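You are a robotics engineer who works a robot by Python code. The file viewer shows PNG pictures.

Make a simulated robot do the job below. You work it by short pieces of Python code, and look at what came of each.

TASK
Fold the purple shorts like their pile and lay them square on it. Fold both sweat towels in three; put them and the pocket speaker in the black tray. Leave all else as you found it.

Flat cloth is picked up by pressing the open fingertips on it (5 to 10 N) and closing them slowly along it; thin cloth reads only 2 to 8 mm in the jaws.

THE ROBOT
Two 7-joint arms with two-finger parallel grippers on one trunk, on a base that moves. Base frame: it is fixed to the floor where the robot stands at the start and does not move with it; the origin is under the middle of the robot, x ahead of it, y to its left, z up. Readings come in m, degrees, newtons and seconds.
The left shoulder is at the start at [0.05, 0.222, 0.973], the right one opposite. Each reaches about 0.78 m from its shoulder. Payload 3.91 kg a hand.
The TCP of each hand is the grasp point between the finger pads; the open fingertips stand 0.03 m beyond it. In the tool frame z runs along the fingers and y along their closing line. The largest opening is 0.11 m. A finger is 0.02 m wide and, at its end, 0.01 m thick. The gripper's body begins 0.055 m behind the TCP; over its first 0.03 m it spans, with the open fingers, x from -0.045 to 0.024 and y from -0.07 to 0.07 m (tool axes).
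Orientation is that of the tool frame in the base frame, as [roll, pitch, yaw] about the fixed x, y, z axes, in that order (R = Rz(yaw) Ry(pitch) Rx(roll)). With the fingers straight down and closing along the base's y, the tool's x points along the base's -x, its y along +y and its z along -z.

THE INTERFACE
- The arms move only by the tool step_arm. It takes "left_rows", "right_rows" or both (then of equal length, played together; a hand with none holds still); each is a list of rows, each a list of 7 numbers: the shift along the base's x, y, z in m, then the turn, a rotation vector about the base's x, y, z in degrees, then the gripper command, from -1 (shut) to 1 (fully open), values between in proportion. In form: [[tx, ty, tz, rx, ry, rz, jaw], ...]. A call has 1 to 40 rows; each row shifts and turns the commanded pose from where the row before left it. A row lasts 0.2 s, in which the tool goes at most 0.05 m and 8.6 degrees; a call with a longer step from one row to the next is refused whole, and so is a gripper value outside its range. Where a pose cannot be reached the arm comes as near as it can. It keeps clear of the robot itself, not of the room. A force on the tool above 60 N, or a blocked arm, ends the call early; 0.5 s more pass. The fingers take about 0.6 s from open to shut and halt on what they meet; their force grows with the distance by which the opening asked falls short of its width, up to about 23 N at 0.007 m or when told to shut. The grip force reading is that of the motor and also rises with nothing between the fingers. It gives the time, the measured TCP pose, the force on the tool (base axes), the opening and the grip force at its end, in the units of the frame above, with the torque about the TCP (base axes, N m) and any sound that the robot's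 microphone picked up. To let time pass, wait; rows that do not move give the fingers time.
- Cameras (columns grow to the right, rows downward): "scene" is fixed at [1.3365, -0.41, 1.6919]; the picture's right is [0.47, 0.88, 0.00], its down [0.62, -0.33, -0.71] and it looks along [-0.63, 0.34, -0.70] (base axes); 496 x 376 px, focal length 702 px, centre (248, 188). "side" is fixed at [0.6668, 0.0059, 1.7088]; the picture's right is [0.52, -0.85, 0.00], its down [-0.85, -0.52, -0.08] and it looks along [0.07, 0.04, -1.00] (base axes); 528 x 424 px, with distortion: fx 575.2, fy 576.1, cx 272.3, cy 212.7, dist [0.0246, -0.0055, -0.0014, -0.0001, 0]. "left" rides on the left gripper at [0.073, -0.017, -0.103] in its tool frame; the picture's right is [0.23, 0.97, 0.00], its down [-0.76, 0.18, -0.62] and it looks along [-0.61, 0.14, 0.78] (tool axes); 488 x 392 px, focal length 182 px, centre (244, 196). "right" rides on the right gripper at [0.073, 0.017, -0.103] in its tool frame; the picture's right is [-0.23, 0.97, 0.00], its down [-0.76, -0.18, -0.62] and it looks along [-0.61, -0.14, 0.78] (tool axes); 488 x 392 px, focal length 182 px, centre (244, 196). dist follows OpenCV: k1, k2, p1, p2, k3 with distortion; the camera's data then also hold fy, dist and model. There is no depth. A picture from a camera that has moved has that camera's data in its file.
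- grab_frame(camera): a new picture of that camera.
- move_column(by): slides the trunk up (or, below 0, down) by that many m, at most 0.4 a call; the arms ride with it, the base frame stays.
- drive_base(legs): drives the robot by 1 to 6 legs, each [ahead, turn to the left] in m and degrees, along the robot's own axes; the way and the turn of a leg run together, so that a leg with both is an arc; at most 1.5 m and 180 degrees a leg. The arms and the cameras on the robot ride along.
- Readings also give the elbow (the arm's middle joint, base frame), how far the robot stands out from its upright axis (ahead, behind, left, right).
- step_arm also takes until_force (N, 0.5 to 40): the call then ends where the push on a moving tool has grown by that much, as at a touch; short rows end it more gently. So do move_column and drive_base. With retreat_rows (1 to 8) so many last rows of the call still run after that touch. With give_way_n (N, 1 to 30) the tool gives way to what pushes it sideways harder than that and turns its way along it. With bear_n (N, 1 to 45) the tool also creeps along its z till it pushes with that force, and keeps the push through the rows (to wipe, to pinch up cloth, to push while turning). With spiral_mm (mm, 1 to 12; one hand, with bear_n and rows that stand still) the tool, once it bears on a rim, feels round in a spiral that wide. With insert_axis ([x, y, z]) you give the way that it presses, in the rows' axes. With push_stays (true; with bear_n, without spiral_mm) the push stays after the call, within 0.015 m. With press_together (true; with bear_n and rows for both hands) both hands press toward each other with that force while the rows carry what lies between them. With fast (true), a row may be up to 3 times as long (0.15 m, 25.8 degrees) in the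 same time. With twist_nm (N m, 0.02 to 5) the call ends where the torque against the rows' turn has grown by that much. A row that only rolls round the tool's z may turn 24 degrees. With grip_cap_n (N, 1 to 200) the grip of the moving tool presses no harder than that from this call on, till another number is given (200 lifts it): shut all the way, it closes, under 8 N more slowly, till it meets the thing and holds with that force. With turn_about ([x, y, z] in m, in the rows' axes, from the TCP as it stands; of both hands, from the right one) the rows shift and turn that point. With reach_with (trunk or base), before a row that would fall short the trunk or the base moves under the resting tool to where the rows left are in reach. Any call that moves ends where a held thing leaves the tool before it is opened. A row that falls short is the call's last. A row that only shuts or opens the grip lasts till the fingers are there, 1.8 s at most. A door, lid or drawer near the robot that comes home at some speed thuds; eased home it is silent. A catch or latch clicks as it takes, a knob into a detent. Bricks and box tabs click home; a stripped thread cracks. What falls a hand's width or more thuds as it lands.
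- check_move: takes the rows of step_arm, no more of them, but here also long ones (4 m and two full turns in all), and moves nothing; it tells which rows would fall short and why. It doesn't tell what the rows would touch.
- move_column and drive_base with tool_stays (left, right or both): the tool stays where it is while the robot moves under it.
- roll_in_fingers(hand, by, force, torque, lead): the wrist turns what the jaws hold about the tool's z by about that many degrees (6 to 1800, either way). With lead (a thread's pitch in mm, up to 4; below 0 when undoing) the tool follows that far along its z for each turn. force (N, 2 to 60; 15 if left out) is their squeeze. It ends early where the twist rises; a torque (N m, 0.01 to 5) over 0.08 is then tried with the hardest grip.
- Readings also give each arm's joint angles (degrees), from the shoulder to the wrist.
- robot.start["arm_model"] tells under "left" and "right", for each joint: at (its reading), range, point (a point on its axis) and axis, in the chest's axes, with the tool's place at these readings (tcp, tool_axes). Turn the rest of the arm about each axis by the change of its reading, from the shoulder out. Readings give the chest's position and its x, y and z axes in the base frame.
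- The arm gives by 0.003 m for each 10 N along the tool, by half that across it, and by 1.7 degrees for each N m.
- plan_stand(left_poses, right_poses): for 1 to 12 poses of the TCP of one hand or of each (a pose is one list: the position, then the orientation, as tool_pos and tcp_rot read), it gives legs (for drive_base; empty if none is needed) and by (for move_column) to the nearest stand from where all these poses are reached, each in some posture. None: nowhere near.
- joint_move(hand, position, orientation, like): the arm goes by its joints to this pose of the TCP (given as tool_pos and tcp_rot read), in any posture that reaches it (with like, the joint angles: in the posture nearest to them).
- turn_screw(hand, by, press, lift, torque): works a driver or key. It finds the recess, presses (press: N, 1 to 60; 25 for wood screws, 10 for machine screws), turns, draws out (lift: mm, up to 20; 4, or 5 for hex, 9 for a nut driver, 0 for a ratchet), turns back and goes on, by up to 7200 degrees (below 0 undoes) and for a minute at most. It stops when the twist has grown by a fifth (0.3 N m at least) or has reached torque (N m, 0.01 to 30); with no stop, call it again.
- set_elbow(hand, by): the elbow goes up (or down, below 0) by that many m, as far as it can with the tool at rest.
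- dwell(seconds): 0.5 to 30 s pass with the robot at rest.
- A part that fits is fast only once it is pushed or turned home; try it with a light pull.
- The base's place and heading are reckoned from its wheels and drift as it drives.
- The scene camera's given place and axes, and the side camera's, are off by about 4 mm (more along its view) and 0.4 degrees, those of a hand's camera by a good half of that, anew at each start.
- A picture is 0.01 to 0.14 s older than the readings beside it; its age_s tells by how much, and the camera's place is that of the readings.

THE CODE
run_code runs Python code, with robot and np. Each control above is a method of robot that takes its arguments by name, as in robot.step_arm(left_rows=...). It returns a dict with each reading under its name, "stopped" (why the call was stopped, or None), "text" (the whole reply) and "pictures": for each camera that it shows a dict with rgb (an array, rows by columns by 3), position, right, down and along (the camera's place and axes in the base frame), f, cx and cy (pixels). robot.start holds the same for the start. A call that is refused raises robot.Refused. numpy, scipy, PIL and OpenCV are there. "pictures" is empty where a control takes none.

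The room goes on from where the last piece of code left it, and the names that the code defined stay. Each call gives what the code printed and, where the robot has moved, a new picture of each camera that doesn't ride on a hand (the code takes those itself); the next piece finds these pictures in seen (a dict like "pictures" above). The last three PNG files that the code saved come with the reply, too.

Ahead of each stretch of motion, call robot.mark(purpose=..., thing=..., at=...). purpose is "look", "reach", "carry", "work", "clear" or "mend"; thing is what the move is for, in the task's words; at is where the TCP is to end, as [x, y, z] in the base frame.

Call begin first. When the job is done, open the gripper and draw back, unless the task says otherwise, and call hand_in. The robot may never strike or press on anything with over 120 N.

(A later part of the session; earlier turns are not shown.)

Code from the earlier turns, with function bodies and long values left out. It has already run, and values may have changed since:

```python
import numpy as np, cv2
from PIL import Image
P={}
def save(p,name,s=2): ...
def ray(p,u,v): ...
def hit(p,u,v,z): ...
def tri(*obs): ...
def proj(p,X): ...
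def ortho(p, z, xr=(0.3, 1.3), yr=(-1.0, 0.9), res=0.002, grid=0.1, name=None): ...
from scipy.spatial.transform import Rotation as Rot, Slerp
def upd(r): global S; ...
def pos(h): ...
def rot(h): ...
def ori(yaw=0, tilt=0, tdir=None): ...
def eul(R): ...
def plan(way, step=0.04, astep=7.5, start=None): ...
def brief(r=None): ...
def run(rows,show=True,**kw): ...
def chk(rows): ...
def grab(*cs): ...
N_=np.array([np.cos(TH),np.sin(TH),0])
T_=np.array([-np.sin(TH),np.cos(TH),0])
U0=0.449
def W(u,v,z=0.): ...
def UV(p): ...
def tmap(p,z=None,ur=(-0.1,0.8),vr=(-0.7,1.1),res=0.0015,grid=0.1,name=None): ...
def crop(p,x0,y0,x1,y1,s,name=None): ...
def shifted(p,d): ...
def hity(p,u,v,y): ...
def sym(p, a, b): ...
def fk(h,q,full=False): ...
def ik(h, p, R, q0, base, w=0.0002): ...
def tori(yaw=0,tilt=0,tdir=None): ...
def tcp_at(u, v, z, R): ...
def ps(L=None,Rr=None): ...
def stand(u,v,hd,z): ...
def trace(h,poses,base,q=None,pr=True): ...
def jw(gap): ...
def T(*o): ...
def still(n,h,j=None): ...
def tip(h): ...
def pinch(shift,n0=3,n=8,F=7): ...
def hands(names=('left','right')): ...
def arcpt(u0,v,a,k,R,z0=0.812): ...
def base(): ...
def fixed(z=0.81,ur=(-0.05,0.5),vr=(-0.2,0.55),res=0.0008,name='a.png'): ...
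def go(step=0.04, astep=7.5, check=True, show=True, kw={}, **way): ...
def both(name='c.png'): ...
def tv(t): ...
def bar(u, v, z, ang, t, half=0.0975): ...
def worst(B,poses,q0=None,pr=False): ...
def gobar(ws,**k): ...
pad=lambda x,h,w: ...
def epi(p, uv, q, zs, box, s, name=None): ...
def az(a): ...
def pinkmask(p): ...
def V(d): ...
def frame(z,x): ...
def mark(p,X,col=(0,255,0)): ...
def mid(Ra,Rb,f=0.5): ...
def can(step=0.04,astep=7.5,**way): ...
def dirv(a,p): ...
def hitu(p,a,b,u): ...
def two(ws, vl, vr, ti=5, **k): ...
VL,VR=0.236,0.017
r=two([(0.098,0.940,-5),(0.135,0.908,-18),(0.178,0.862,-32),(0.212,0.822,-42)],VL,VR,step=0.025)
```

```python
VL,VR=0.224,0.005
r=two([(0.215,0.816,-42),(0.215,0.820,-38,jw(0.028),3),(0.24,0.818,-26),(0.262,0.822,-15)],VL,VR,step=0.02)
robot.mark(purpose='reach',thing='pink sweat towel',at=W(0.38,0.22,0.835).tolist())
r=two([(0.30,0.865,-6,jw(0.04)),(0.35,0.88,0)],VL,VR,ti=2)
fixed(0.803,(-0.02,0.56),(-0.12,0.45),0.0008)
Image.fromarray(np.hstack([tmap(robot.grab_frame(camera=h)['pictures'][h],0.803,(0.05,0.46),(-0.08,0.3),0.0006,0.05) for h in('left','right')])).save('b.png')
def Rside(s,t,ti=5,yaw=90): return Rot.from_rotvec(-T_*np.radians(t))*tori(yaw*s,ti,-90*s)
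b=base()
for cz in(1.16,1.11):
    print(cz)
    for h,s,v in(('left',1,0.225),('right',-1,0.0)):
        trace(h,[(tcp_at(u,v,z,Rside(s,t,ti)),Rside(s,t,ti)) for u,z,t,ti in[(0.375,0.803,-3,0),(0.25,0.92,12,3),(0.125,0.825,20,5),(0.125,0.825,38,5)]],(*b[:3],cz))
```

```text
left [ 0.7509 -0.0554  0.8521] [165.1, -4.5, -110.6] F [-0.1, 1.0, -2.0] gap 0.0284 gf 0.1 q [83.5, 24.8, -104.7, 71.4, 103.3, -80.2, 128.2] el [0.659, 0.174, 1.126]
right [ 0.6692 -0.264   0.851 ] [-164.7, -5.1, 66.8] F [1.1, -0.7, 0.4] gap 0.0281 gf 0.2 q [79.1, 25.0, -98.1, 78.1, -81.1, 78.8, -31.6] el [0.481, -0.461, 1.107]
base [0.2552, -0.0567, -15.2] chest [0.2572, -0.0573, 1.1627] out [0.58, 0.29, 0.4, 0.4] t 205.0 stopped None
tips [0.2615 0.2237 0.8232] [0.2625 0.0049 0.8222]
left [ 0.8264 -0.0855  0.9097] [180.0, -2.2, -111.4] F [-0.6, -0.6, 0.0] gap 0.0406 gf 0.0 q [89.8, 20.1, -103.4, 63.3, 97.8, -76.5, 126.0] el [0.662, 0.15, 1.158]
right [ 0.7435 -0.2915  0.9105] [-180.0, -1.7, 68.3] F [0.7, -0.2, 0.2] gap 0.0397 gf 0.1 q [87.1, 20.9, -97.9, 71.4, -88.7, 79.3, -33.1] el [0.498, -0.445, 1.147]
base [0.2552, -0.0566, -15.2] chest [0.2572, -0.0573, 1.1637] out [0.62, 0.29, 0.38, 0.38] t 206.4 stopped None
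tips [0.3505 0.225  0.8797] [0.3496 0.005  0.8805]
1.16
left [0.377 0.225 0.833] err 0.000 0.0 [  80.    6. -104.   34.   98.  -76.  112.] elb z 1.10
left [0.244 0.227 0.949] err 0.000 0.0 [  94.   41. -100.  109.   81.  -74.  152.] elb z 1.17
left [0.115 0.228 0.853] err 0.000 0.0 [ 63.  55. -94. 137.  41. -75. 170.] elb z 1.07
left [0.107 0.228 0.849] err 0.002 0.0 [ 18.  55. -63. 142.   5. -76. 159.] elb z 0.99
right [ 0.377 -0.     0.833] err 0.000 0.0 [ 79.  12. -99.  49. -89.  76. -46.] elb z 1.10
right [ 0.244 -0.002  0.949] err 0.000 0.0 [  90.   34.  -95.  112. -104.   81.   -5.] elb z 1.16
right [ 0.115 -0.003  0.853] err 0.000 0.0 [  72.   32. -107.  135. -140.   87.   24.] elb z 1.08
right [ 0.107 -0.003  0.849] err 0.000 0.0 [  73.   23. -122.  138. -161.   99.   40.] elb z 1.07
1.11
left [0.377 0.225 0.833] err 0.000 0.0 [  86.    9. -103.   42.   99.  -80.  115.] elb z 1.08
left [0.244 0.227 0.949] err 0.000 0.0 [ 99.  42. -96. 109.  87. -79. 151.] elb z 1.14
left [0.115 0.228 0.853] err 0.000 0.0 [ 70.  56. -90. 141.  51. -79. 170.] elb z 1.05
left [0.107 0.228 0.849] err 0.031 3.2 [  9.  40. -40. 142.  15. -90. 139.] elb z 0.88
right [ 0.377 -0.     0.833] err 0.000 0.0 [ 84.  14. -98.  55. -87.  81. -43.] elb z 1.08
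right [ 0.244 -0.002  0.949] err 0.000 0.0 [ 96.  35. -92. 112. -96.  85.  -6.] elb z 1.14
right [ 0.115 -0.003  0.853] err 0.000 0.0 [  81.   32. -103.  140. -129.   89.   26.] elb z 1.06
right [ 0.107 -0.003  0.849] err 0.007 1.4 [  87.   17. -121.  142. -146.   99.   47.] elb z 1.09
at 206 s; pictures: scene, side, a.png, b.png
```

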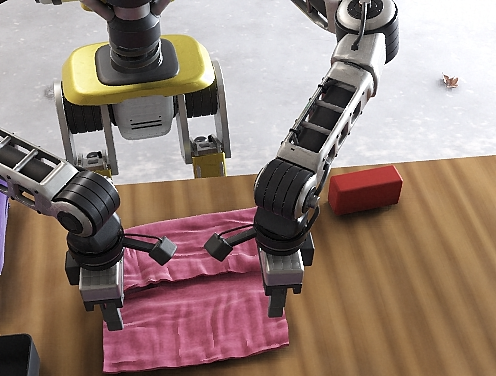

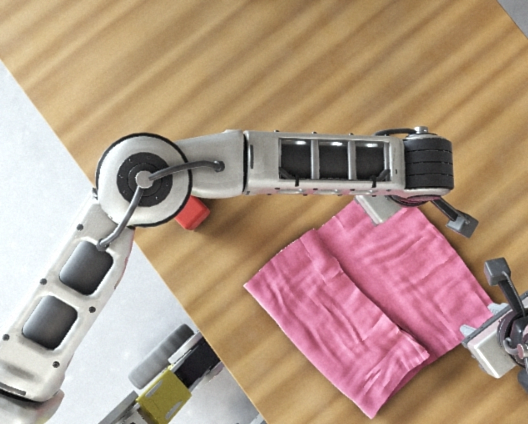

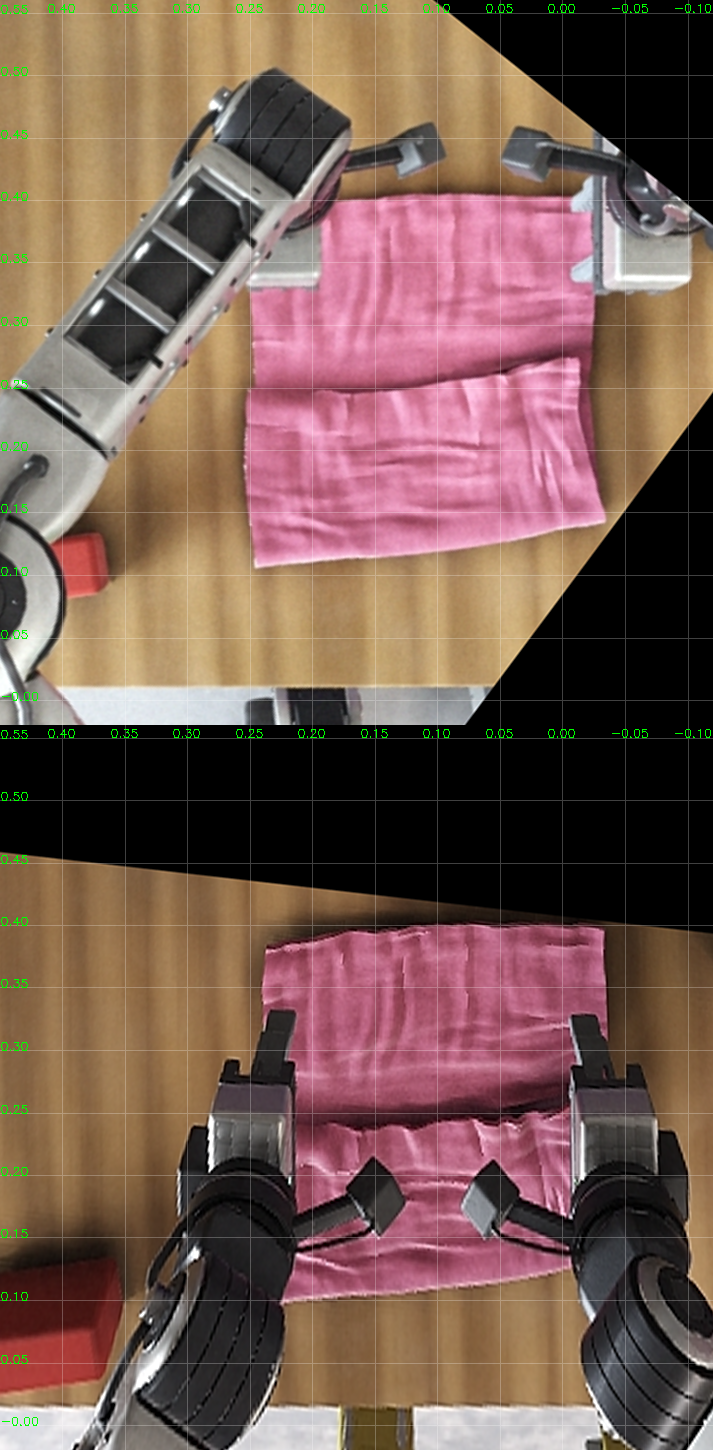

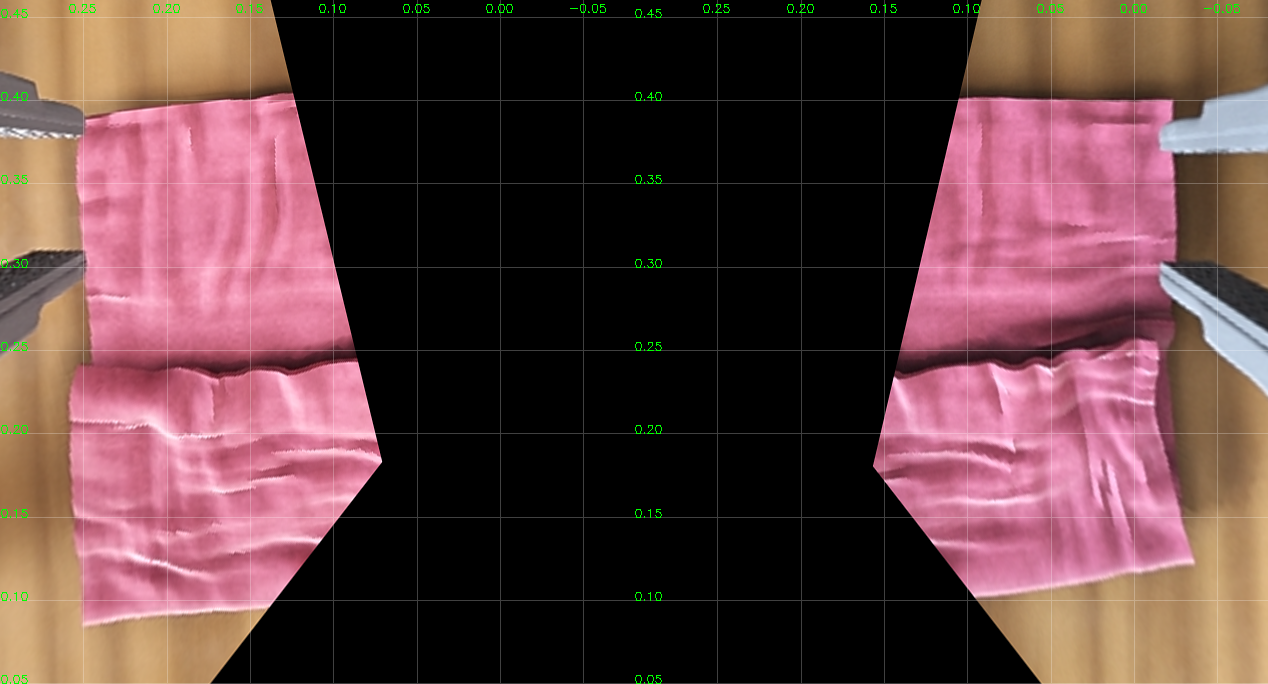

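```python
w0=0.04
r=go(left=[((0.378,0.228,0.83),Rside(1,-3,0),jw(w0)),((0.378,0.228,0.808),None,None,2)],right=[((0.386,0.001,0.83),Rside(-1,-3,0),jw(w0)),((0.386,0.001,0.808),None,None,2)])
def close_rows(h,inward,w0,share=0.5,n=6,w1=0.008,drop=0.0):
    d=inward*share*(w0-w1)/2/n+np.array([0,0,-drop/n])
    return [[*map(float,d),0,0,0,float(jw(w0+(w1-w0)*(k+1)/n))] for k in range(n)]+[[*map(float,inward*0.0005),0,0,0,-1],[*map(float,inward*0.0002),0,0,0,-1]]
if r:
    robot.mark(purpose='work',thing='pink sweat towel',at=W(0.12,0.226,0.855).tolist())
    r=run({h:still(4,h)+close_rows(h,-N_,w0,share=0.6,drop=0.0008) for h in('left','right')},bear_n=7,insert_axis=[0,0,-1]);print(tip('left'),tip('right'))
    both('b.png')
    r=go(step=0.02,left=[((0.362,0.228,0.845),Rside(1,0,2),-1)],right=[((0.378,0.001,0.845),Rside(-1,0,2),-1)])
    both()
```

```text
left [ 0.8538 -0.0951  0.8373] [176.9, -0.1, -111.8] F [1.2, -0.6, 1.3] gap 0.0406 gf 0.0 q [79.7, 6.0, -102.8, 34.0, 97.1, -76.6, 111.5] el [0.649, 0.078, 1.106]
right [ 0.7779 -0.3084  0.8377] [-177.2, 0.0, 68.2] F [1.6, -0.7, -0.2] gap 0.0397 gf 0.1 q [78.9, 9.6, -98.8, 44.6, -88.3, 76.7, -48.1] el [0.519, -0.391, 1.104]
base [0.2553, -0.0567, -15.2] chest [0.2573, -0.0574, 1.1637] out [0.65, 0.29, 0.3, 0.32] t 207.6 stopped None
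tips [0.3778 0.2273 0.8073] [0.3863 0.0011 0.8077]
left [ 0.845  -0.0918  0.8328] [177.2, -0.2, -111.7] F [1.8, -2.7, 7.3] gap 0.0049 gf 19.3 q [79.6, 9.0, -102.9, 40.3, 95.9, -75.3, 115.0] el [0.652, 0.093, 1.106]
right [ 0.7694 -0.305   0.8339] [-177.2, -0.4, 68.2] F [1.1, -1.6, 7.0] gap 0.0081 gf 4.1 q [78.6, 11.4, -99.0, 48.5, -88.7, 76.0, -46.0] el [0.515, -0.399, 1.102]
base [0.2553, -0.0567, -15.2] chest [0.2564, -0.0572, 1.1637] out [0.64, 0.29, 0.32, 0.33] t 215.2 stopped None
[0.3686 0.227  0.8028] [0.3772 0.0013 0.8039]
left [ 0.8373 -0.0863  0.8699] [179.2, -1.5, -111.7] F [0.1, -1.0, -2.0] gap 0.0046 gf 18.6 q [84.0, 16.5, -101.5, 54.8, 94.6, -75.7, 121.6] el [0.66, 0.131, 1.129]
right [ 0.7671 -0.3059  0.8709] [-179.8, -1.5, 68.3] F [1.2, -0.9, 0.2] gap 0.0046 gf 23.5 q [82.7, 16.4, -98.4, 58.9, -89.5, 76.5, -40.8] el [0.508, -0.424, 1.124]
base [0.2552, -0.0566, -15.2] chest [0.2573, -0.0575, 1.1636] out [0.63, 0.29, 0.36, 0.36] t 216.2 stopped None
tips [0.3605 0.2286 0.8399] [0.3767 0.0002 0.8409]
at 217 s; pictures: scene, side, b.png, c.png
```

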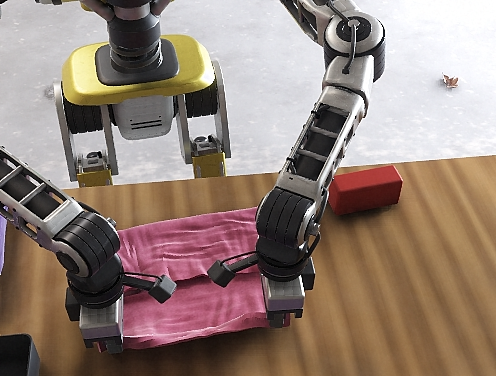

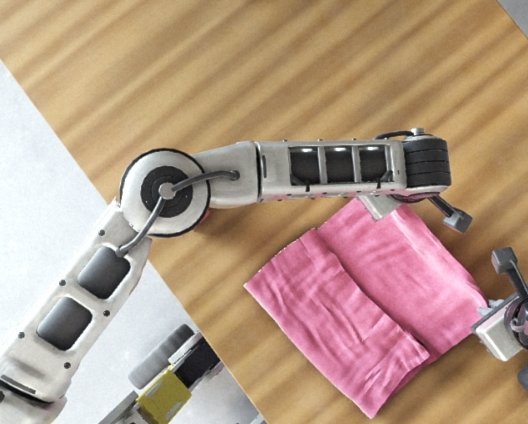

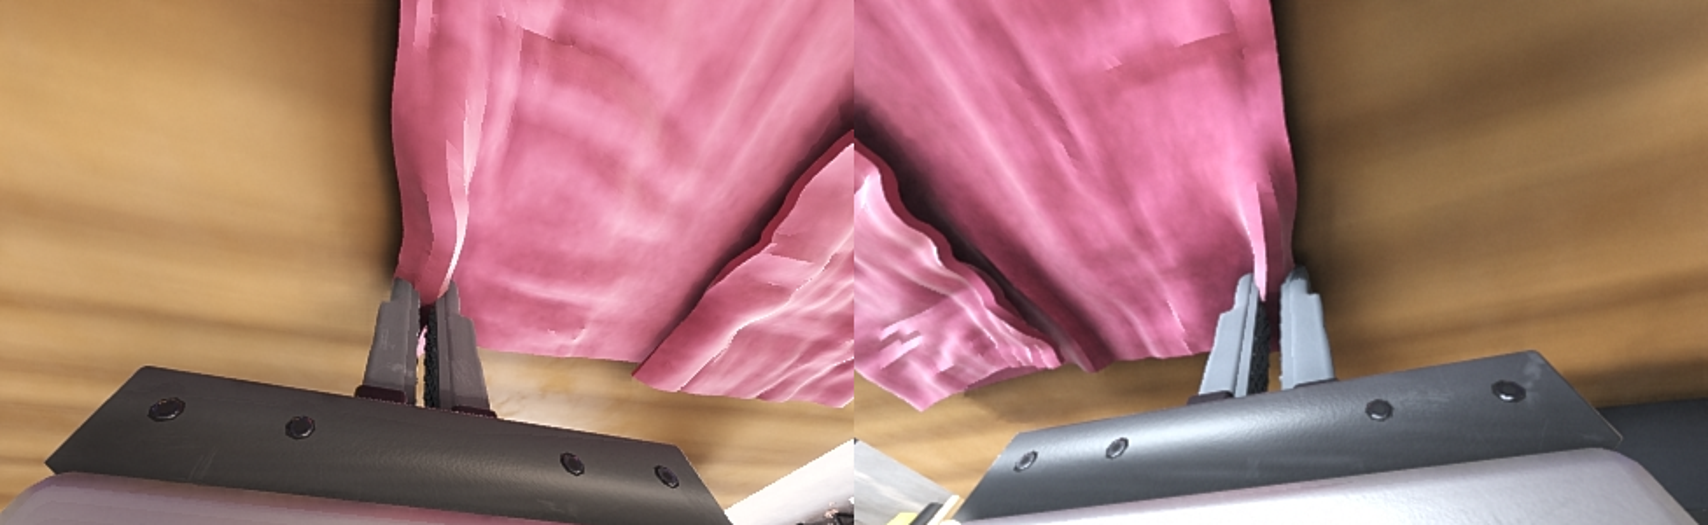

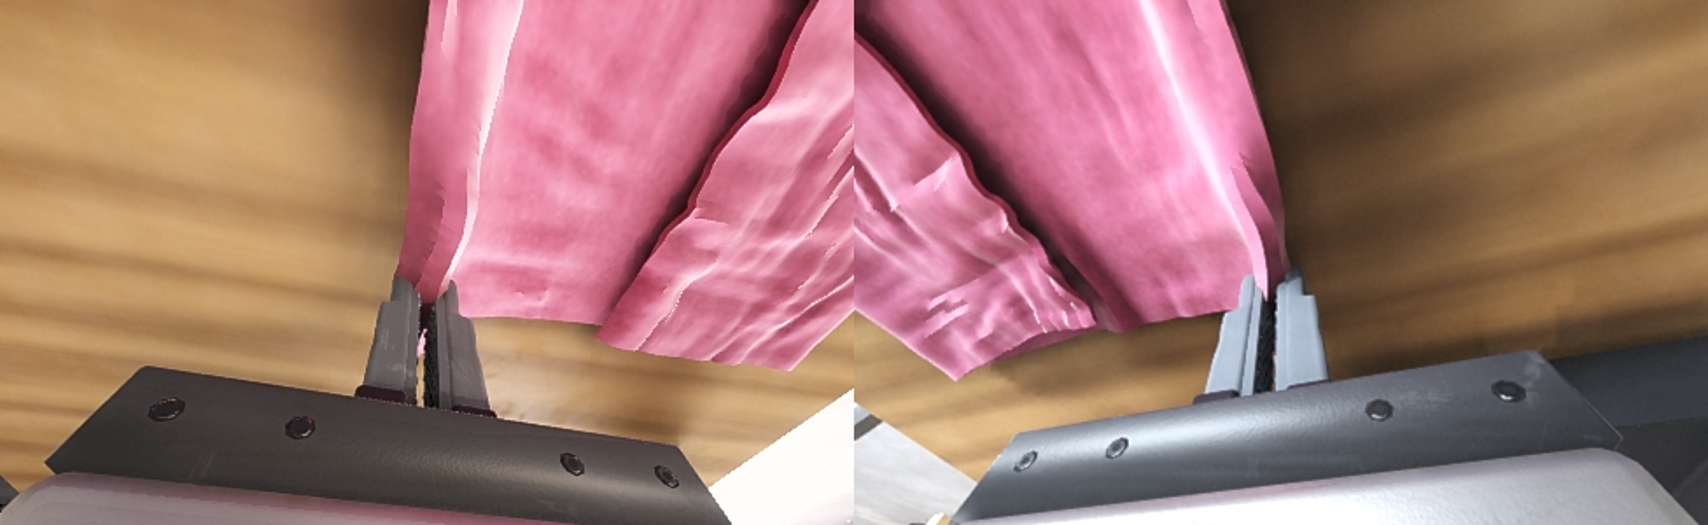

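```python
r=go(step=0.025,left=[((0.325,0.228,0.873),Rside(1,4,4),-1),((0.255,0.228,0.90),Rside(1,12,5),-1),((0.19,0.228,0.872),Rside(1,20,5),-1),((0.152,0.228,0.828),Rside(1,26,5,87),-1)],
     right=[((0.368,0.0,0.885),Rside(-1,4,4),-1),((0.29,0.0,0.915),Rside(-1,14,5),-1),((0.222,0.0,0.882),Rside(-1,26,5),-1),((0.182,0.0,0.828),Rside(-1,36,5),-1)])
if r: fixed(0.81,(0.02,0.42),(-0.1,0.35),0.0006);both()
```

```text
left [ 0.6308 -0.0032  0.8557] [-153.4, -3.3, -116.8] F [1.6, -1.5, -0.2] gap 0.0046 gf 18.0 q [70.7, 54.9, -104.4, 135.6, 33.6, -68.9, 172.4] el [0.594, 0.322, 1.096]
right [ 0.5687 -0.2288  0.8516] [144.1, -4.2, 71.1] F [2.3, -0.2, -0.4] gap 0.0046 gf 22.4 q [77.3, 29.0, -117.1, 131.5, -155.6, 87.1, 30.6] el [0.464, -0.478, 1.095]
base [0.2553, -0.0567, -15.2] chest [0.2573, -0.0576, 1.1624] out [0.38, 0.29, 0.52, 0.42] t 219.8 stopped None
tips [0.1515 0.2275 0.8289] [0.1815 0.0003 0.8274]
at 220 s; pictures: scene, side, a.png, c.png
```

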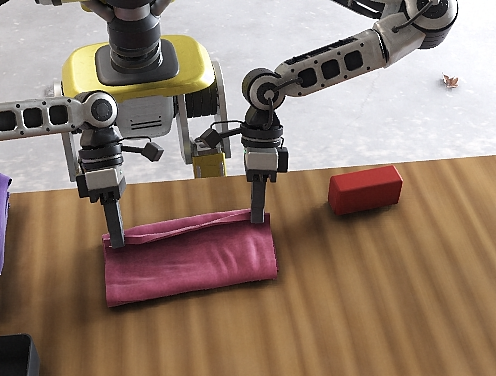

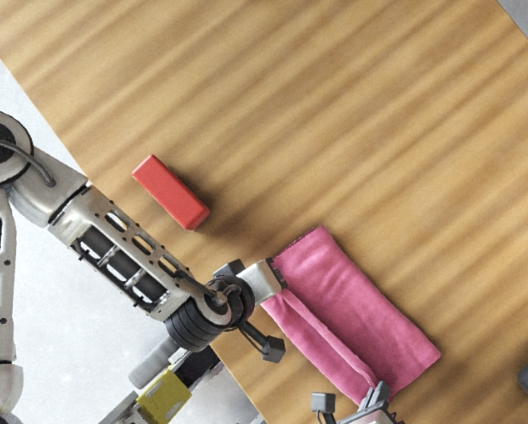

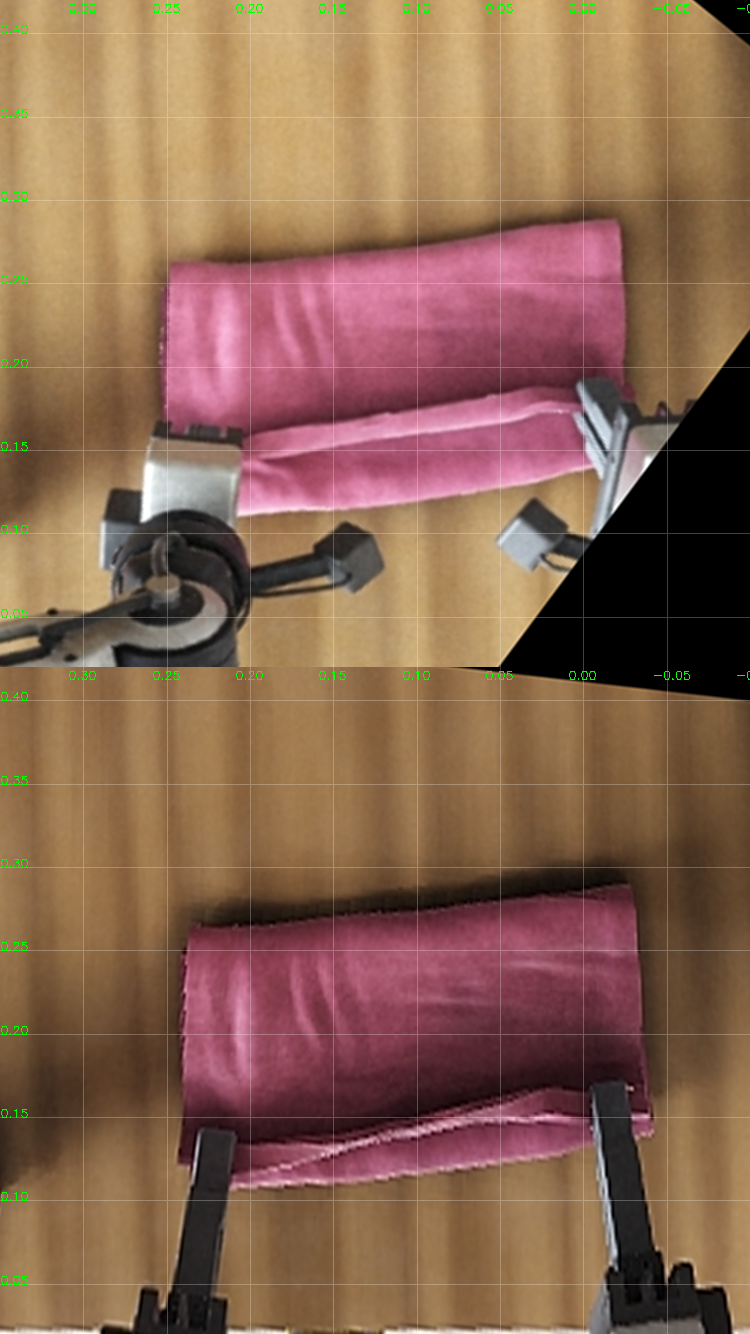

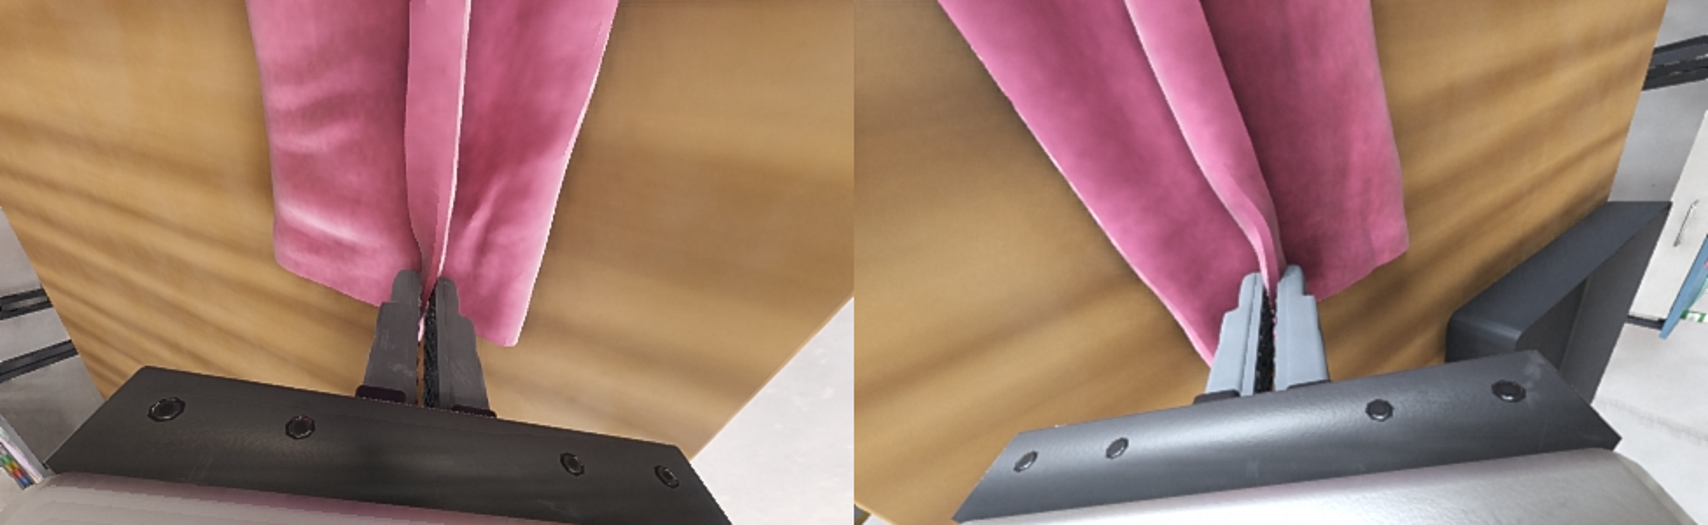

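```python
brief()
grab('side','scene','left','right')
fixed(0.81,(0.0,0.72),(-0.15,0.95),0.0012)
both('b.png')
print(tip('left'),tip('right'))
```

```text
left [ 0.6308 -0.0032  0.8557] [-153.4, -3.3, -116.8] F [1.6, -1.5, -0.2] gap 0.0046 gf 18.0 q [70.7, 54.9, -104.4, 135.6, 33.6, -68.9, 172.4] el [0.594, 0.322, 1.096]
right [ 0.5687 -0.2288  0.8516] [144.1, -4.2, 71.1] F [2.3, -0.2, -0.4] gap 0.0046 gf 22.4 q [77.3, 29.0, -117.1, 131.5, -155.6, 87.1, 30.6] el [0.464, -0.478, 1.095]
base [0.2553, -0.0567, -15.2] chest [0.2573, -0.0576, 1.1624] out [0.38, 0.29, 0.52, 0.42] t 219.8 stopped None
[0.1515 0.2275 0.8289] [0.1815 0.0003 0.8274]
at 220 s; pictures: a.png, b.png
```

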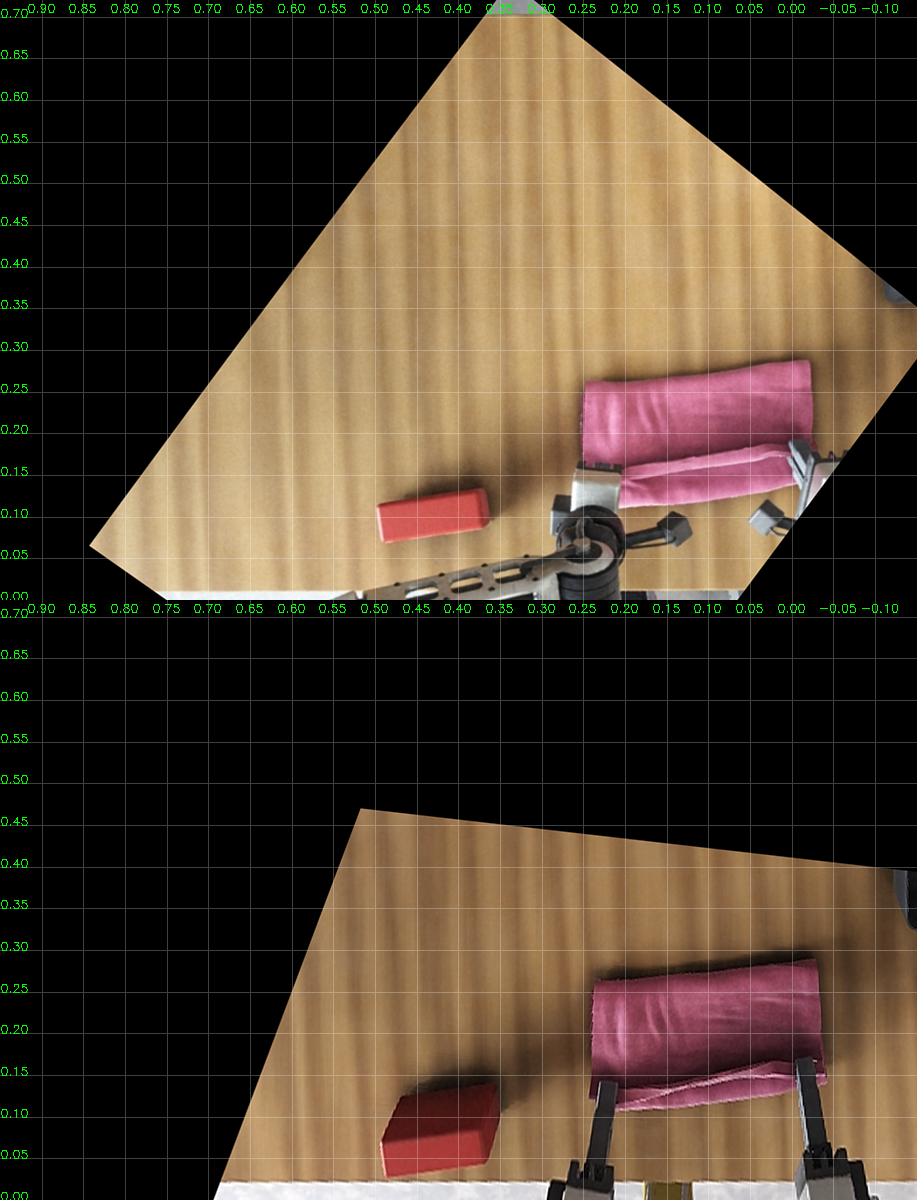

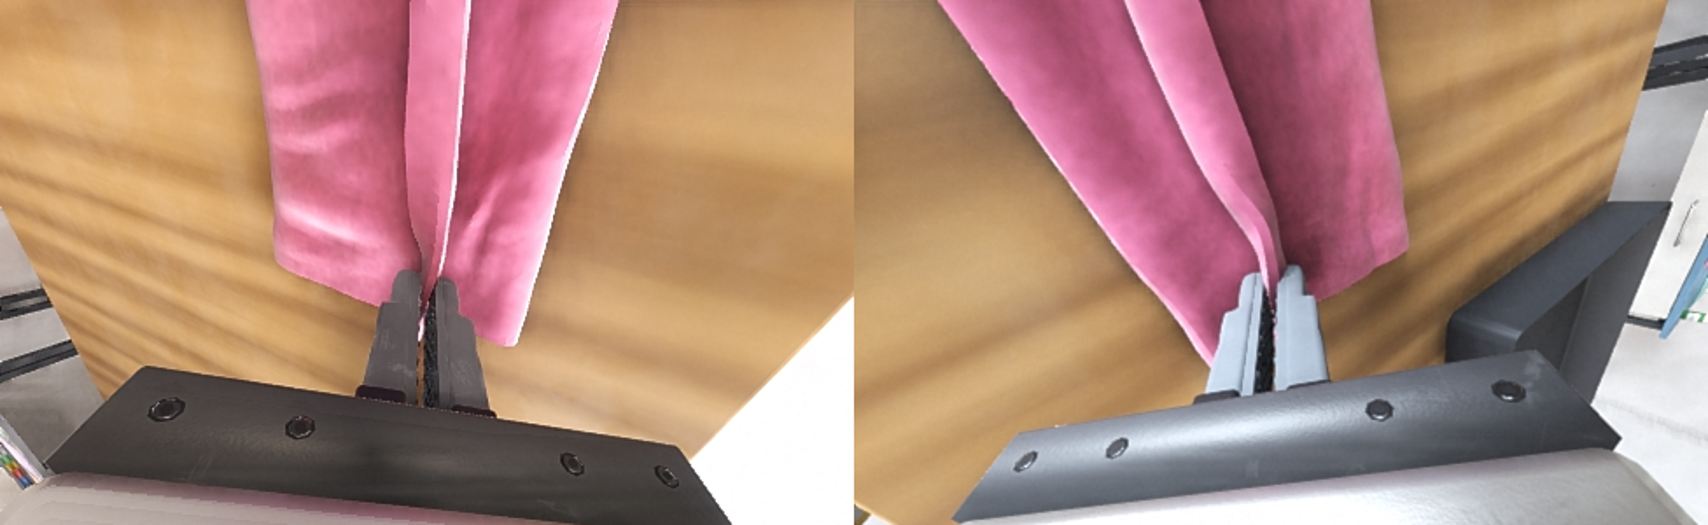

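```python
robot.mark(purpose="clear",thing="pink sweat towel",at=list(W(0.09,0.11,0.90)))
L=[((0.140,0.2275,0.831),Rside(1,22,5,84),jw(0.022),3),((0.120,0.2265,0.827),Rside(1,14,5,80),jw(0.024),3),((0.100,0.2255,0.824),Rside(1,8,5,76),jw(0.024),3),((0.09,0.2255,0.87),Rside(1,4,5,72),jw(0.03),2)]
R=[((0.170,-0.001,0.830),Rside(-1,30,5,93),jw(0.022),3),((0.150,-0.003,0.827),Rside(-1,20,5,96),jw(0.024),3),((0.130,-0.005,0.824),Rside(-1,12,5,96),jw(0.024),3),((0.12,-0.005,0.87),Rside(-1,8,5,96),jw(0.03),2)]
r=go(left=L,right=R)
brief()
grab('side','scene','left','right')
fixed(0.81,(0.0,0.45),(-0.15,0.55),0.0008)
both('b.png')
```

```text
left [0.5834 0.0142 0.8998] [-174.6, -3.8, -130.0] F [0.7, -0.7, -0.3] gap 0.0296 gf 0.1 q [79.8, 55.2, -97.5, 137.3, 71.5, -77.6, 149.3] el [0.602, 0.321, 1.126]
right [ 0.5215 -0.2155  0.8994] [172.1, -5.9, 63.2] F [1.7, -1.4, 0.3] gap 0.0304 gf 0.0 q [83.6, 35.7, -102.2, 134.8, -114.7, 80.3, 24.1] el [0.447, -0.503, 1.129]
base [0.2552, -0.0567, -15.2] chest [0.2573, -0.0574, 1.1616] out [0.36, 0.29, 0.52, 0.44] t 222.6 stopped None
tips [0.0899 0.2261 0.87  ] [ 0.1196 -0.0047  0.8698]
left [0.5834 0.0142 0.8998] [-174.6, -3.8, -130.0] F [0.7, -0.7, -0.3] gap 0.0296 gf 0.1 q [79.8, 55.2, -97.5, 137.3, 71.5, -77.6, 149.3] el [0.602, 0.321, 1.126]
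right [ 0.5215 -0.2155  0.8994] [172.1, -5.9, 63.2] F [1.7, -1.4, 0.3] gap 0.0304 gf 0.0 q [83.6, 35.7, -102.2, 134.8, -114.7, 80.3, 24.1] el [0.447, -0.503, 1.129]
base [0.2552, -0.0567, -15.2] chest [0.2573, -0.0574, 1.1616] out [0.36, 0.29, 0.52, 0.44] t 222.6 stopped None
at 223 s; pictures: scene, side, a.png, b.png
```

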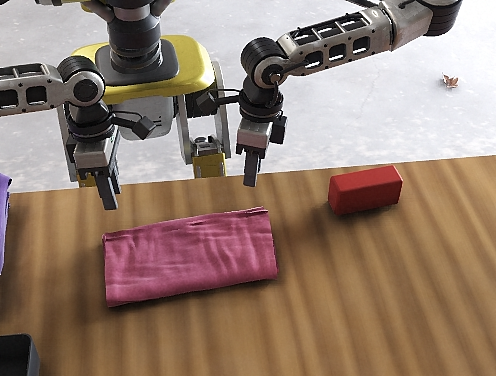

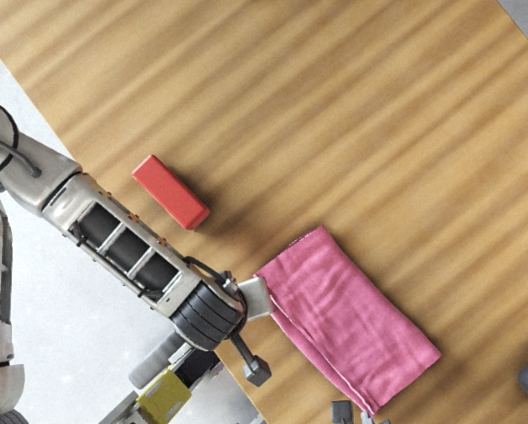

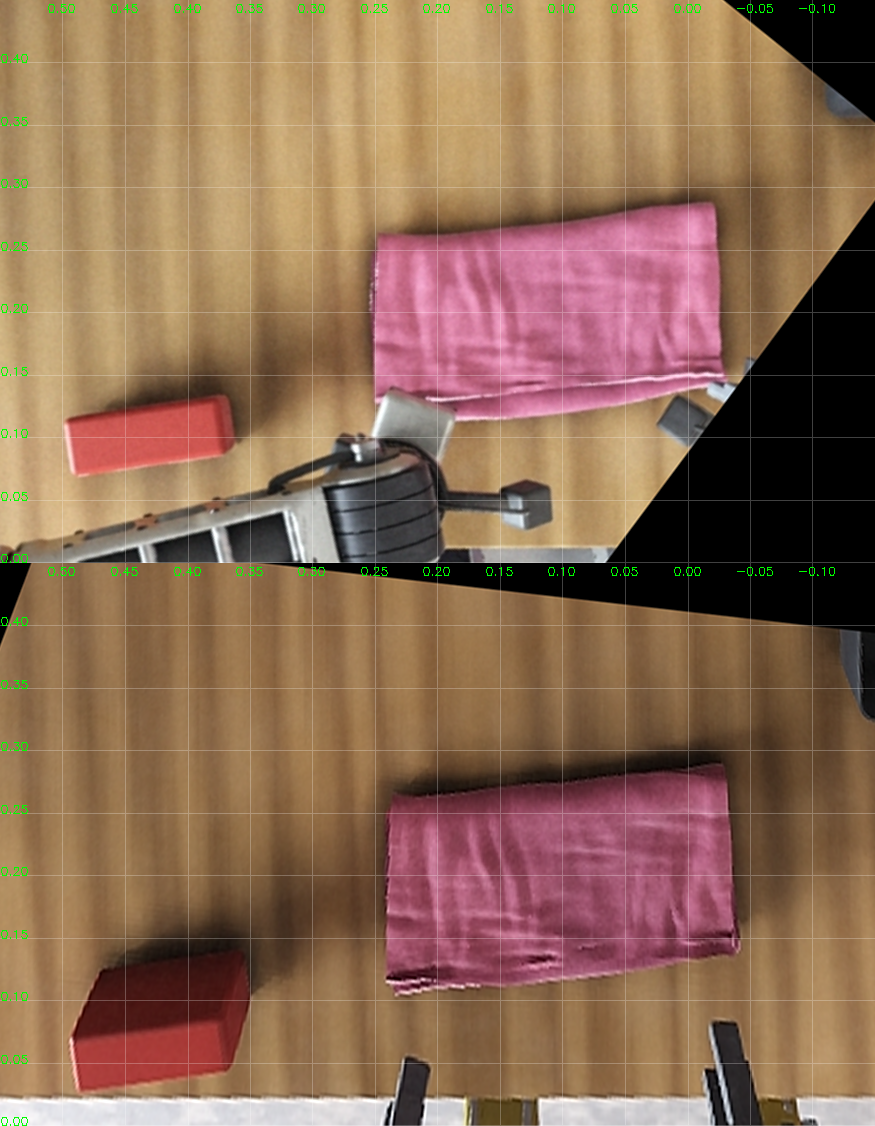

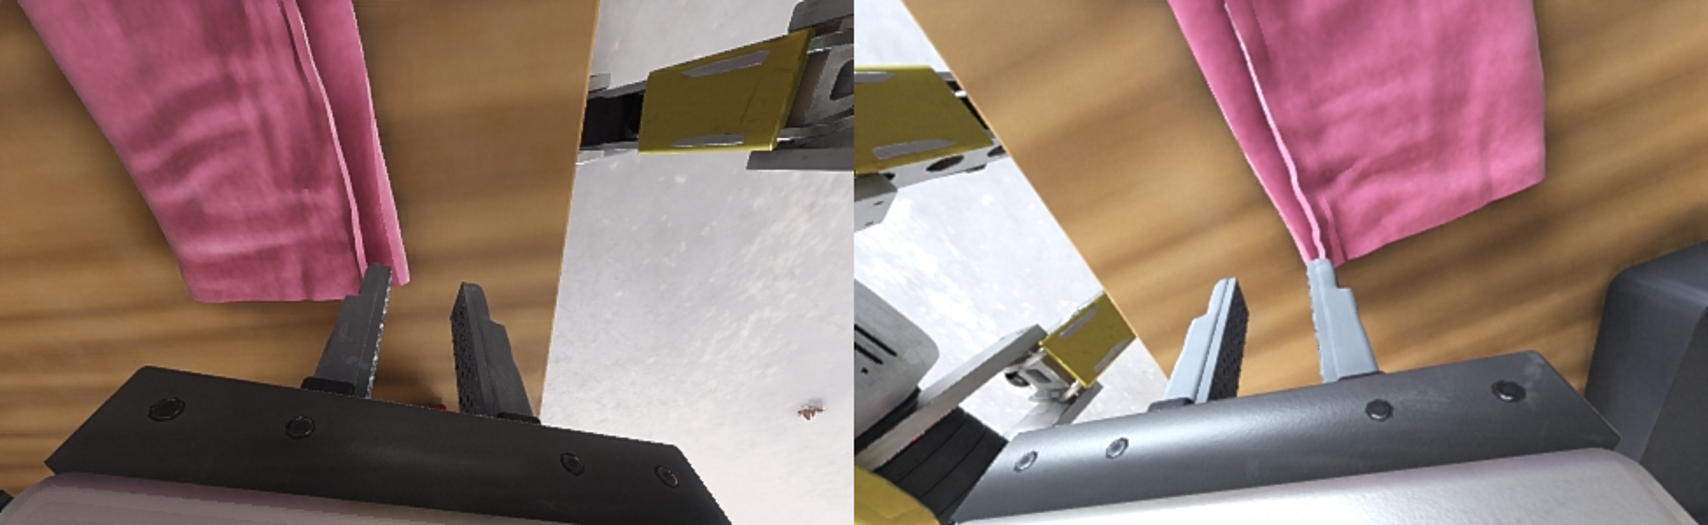

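```python
import inspect
brief()
grab('side','scene','left','right')
tmap(P['side'],0.808,(0.05,0.33),(-0.08,0.30),0.0005,0.02,'a.png')
tmap(P['scene'],0.803,(0.28,0.75),(-0.65,-0.05),0.0008,0.05,'b.png')
def pose_(u,v,z,R): return (tcp_at(u,v,z,R),R)
for ub in (-0.26,-0.31):
    b=stand(ub,0.042-(-0.191-ub)*0.114,6.5,1.16)
    trace('left',[pose_(0.13,0.219,0.81,Rside(1,t,5,93)) for t in (9,22)],b)
    trace('right',[pose_(0.16,0.0,0.81,Rside(-1,t,5,82)) for t in (9,22)],b)
for vb in (-0.17,-0.22):
  b=stand(-0.13,vb,0,1.16)
  print(vb)
  trace('left',[pose_(0.59,-0.18,0.96,Rside(1,48,5,90)),pose_(0.49,-0.18,0.825,Rside(1,28,5,90))],b,q=np.array([0,20,-30,60,0,-40,120.]))
  trace('right',[pose_(0.59,-0.40,0.96,Rside(-1,48,5,90)),pose_(0.49,-0.40,0.825,Rside(-1,28,5,90))],b)
```

```text
left [0.5834 0.0142 0.8998] [-174.6, -3.8, -130.0] F [0.7, -0.7, -0.3] gap 0.0296 gf 0.1 q [79.8, 55.2, -97.5, 137.3, 71.5, -77.6, 149.3] el [0.602, 0.321, 1.126]
right [ 0.5215 -0.2155  0.8994] [172.1, -5.9, 63.2] F [1.7, -1.4, 0.3] gap 0.0304 gf 0.0 q [83.6, 35.7, -102.2, 134.8, -114.7, 80.3, 24.1] el [0.447, -0.503, 1.129]
base [0.2552, -0.0567, -15.2] chest [0.2573, -0.0574, 1.1616] out [0.36, 0.29, 0.52, 0.44] t 222.6 stopped None
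left [0.125 0.222 0.84 ] err 0.000 0.0 [ 73.  45. -97. 113.  66. -69. 158.] elb z 1.09
left [0.119 0.222 0.838] err 0.000 0.0 [ 69.  49. -98. 122.  45. -66. 168.] elb z 1.08
right [ 0.155 -0.003  0.84 ] err 0.000 0.0 [  81.   32. -106.  108. -114.   68.   -9.] elb z 1.11
right [ 0.149 -0.003  0.838] err 0.000 0.0 [  83.   31. -113.  117. -132.   69.    7.] elb z 1.12
left [0.125 0.222 0.84 ] err 0.000 0.0 [ 75.  41. -95. 101.  70. -68. 150.] elb z 1.10
left [0.119 0.222 0.838] err 0.000 0.0 [ 71.  46. -96. 111.  51. -63. 161.] elb z 1.08
right [ 0.155 -0.003  0.84 ] err 0.000 0.0 [  80.   29. -103.   97. -109.   67.  -19.] elb z 1.11
right [ 0.149 -0.003  0.838] err 0.000 0.0 [  83.   29. -111.  106. -127.   64.   -2.] elb z 1.12
-0.17
left [ 0.568 -0.177  0.98 ] err 0.000 0.0 [ 64.  -9. -39.  47.   8. -63. 126.] elb z 1.05
left [ 0.476 -0.177  0.851] err 0.000 0.0 [ 51.  -5. -42.  58.  16. -75. 128.] elb z 0.98
right [ 0.568 -0.403  0.98 ] err 0.000 0.0 [  78.   35.  -80.   67. -125.   47.  -52.] elb z 1.11
right [ 0.476 -0.403  0.851] err 0.000 0.0 [  70.   40.  -84.   75. -118.   54.  -50.] elb z 1.08
-0.22
left [ 0.568 -0.177  0.98 ] err 0.000 0.0 [ 59.  -5. -30.  56.   6. -66. 118.] elb z 1.02
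left [ 0.476 -0.177  0.851] err 0.000 0.0 [ 45.  -2. -34.  65.  13. -78. 121.] elb z 0.96
right [ 0.568 -0.403  0.98 ] err 0.000 0.0 [  84.   30.  -90.   67. -125.   46.  -41.] elb z 1.13
right [ 0.476 -0.403  0.851] err 0.000 0.0 [  76.   34.  -94.   75. -117.   52.  -40.] elb z 1.09
at 223 s; pictures: a.png, b.png
```

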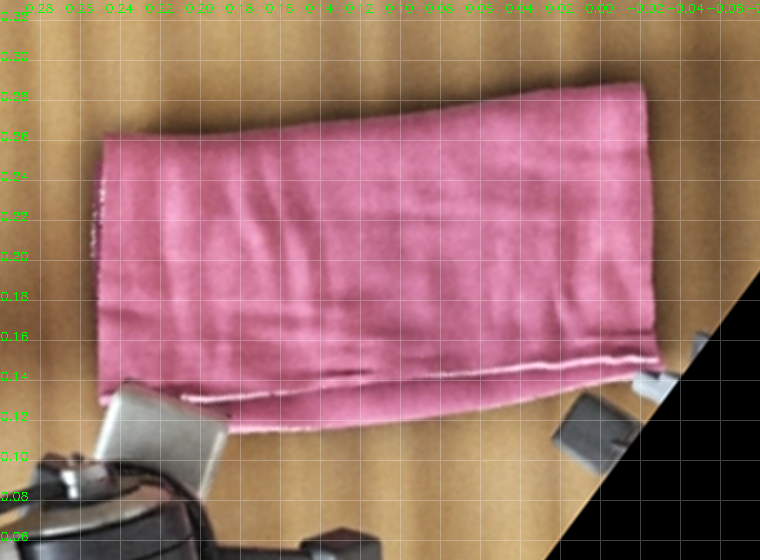

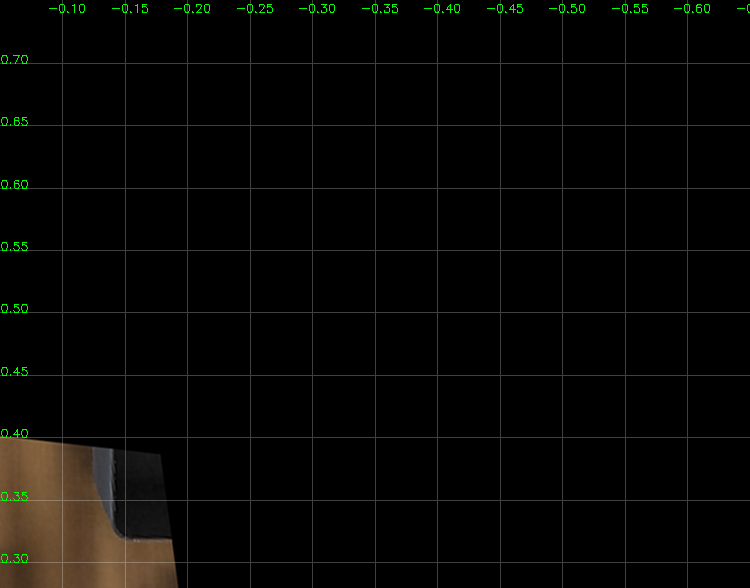

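```python
robot.mark(purpose="reach",thing="pink sweat towel",at=list(W(0.14,0.11,0.84)))
r=upd(robot.drive_base(legs=[[-0.12,0]],tool_stays='both'))
print(r['stopped'],tip('left'),tip('right'))
w0=0.048;hB=0.009
t0=np.degrees(np.arcsin(hB/(w0+0.014)))
RLt=lambda t:Rside(1,t,5,92);RRt=lambda t:Rside(-1,t,5,83)
r=go(left=[((0.125,0.219,0.845),RLt(t0),jw(w0)),((0.129,0.219,0.826),RLt(t0),jw(w0),2)],right=[((0.153,-0.002,0.845),RRt(t0),jw(w0)),((0.157,-0.002,0.826),RRt(t0),jw(w0),2)])
grab('side','scene','left','right')
fixed(0.808,(0.0,0.35),(-0.12,0.35),0.0006)
both('b.png')
```

```text
None [0.0919 0.2257 0.8689] [ 0.1215 -0.0046  0.8703]
left [ 0.6144 -0.0057  0.8554] [-171.6, -5.4, -110.6] F [0.6, -0.5, 2.3] gap 0.0476 gf 0.1 q [74.6, 41.8, -93.1, 102.8, 71.3, -70.7, 148.8] el [0.517, 0.293, 1.099]
right [ 0.5571 -0.2263  0.856 ] [170.9, -3.8, 76.2] F [1.8, -0.3, -0.9] gap 0.0484 gf 0.0 q [81.7, 29.9, -102.0, 98.9, -107.6, 68.7, -17.7] el [0.353, -0.45, 1.119]
base [0.1423, -0.0257, -15.1] chest [0.1427, -0.0258, 1.1625] out [0.5, 0.29, 0.47, 0.42] t 227.1 stopped None
tips [0.1284 0.2192 0.8259] [ 0.1567 -0.0017  0.8264]
at 227 s; pictures: scene, side, a.png, b.png
```

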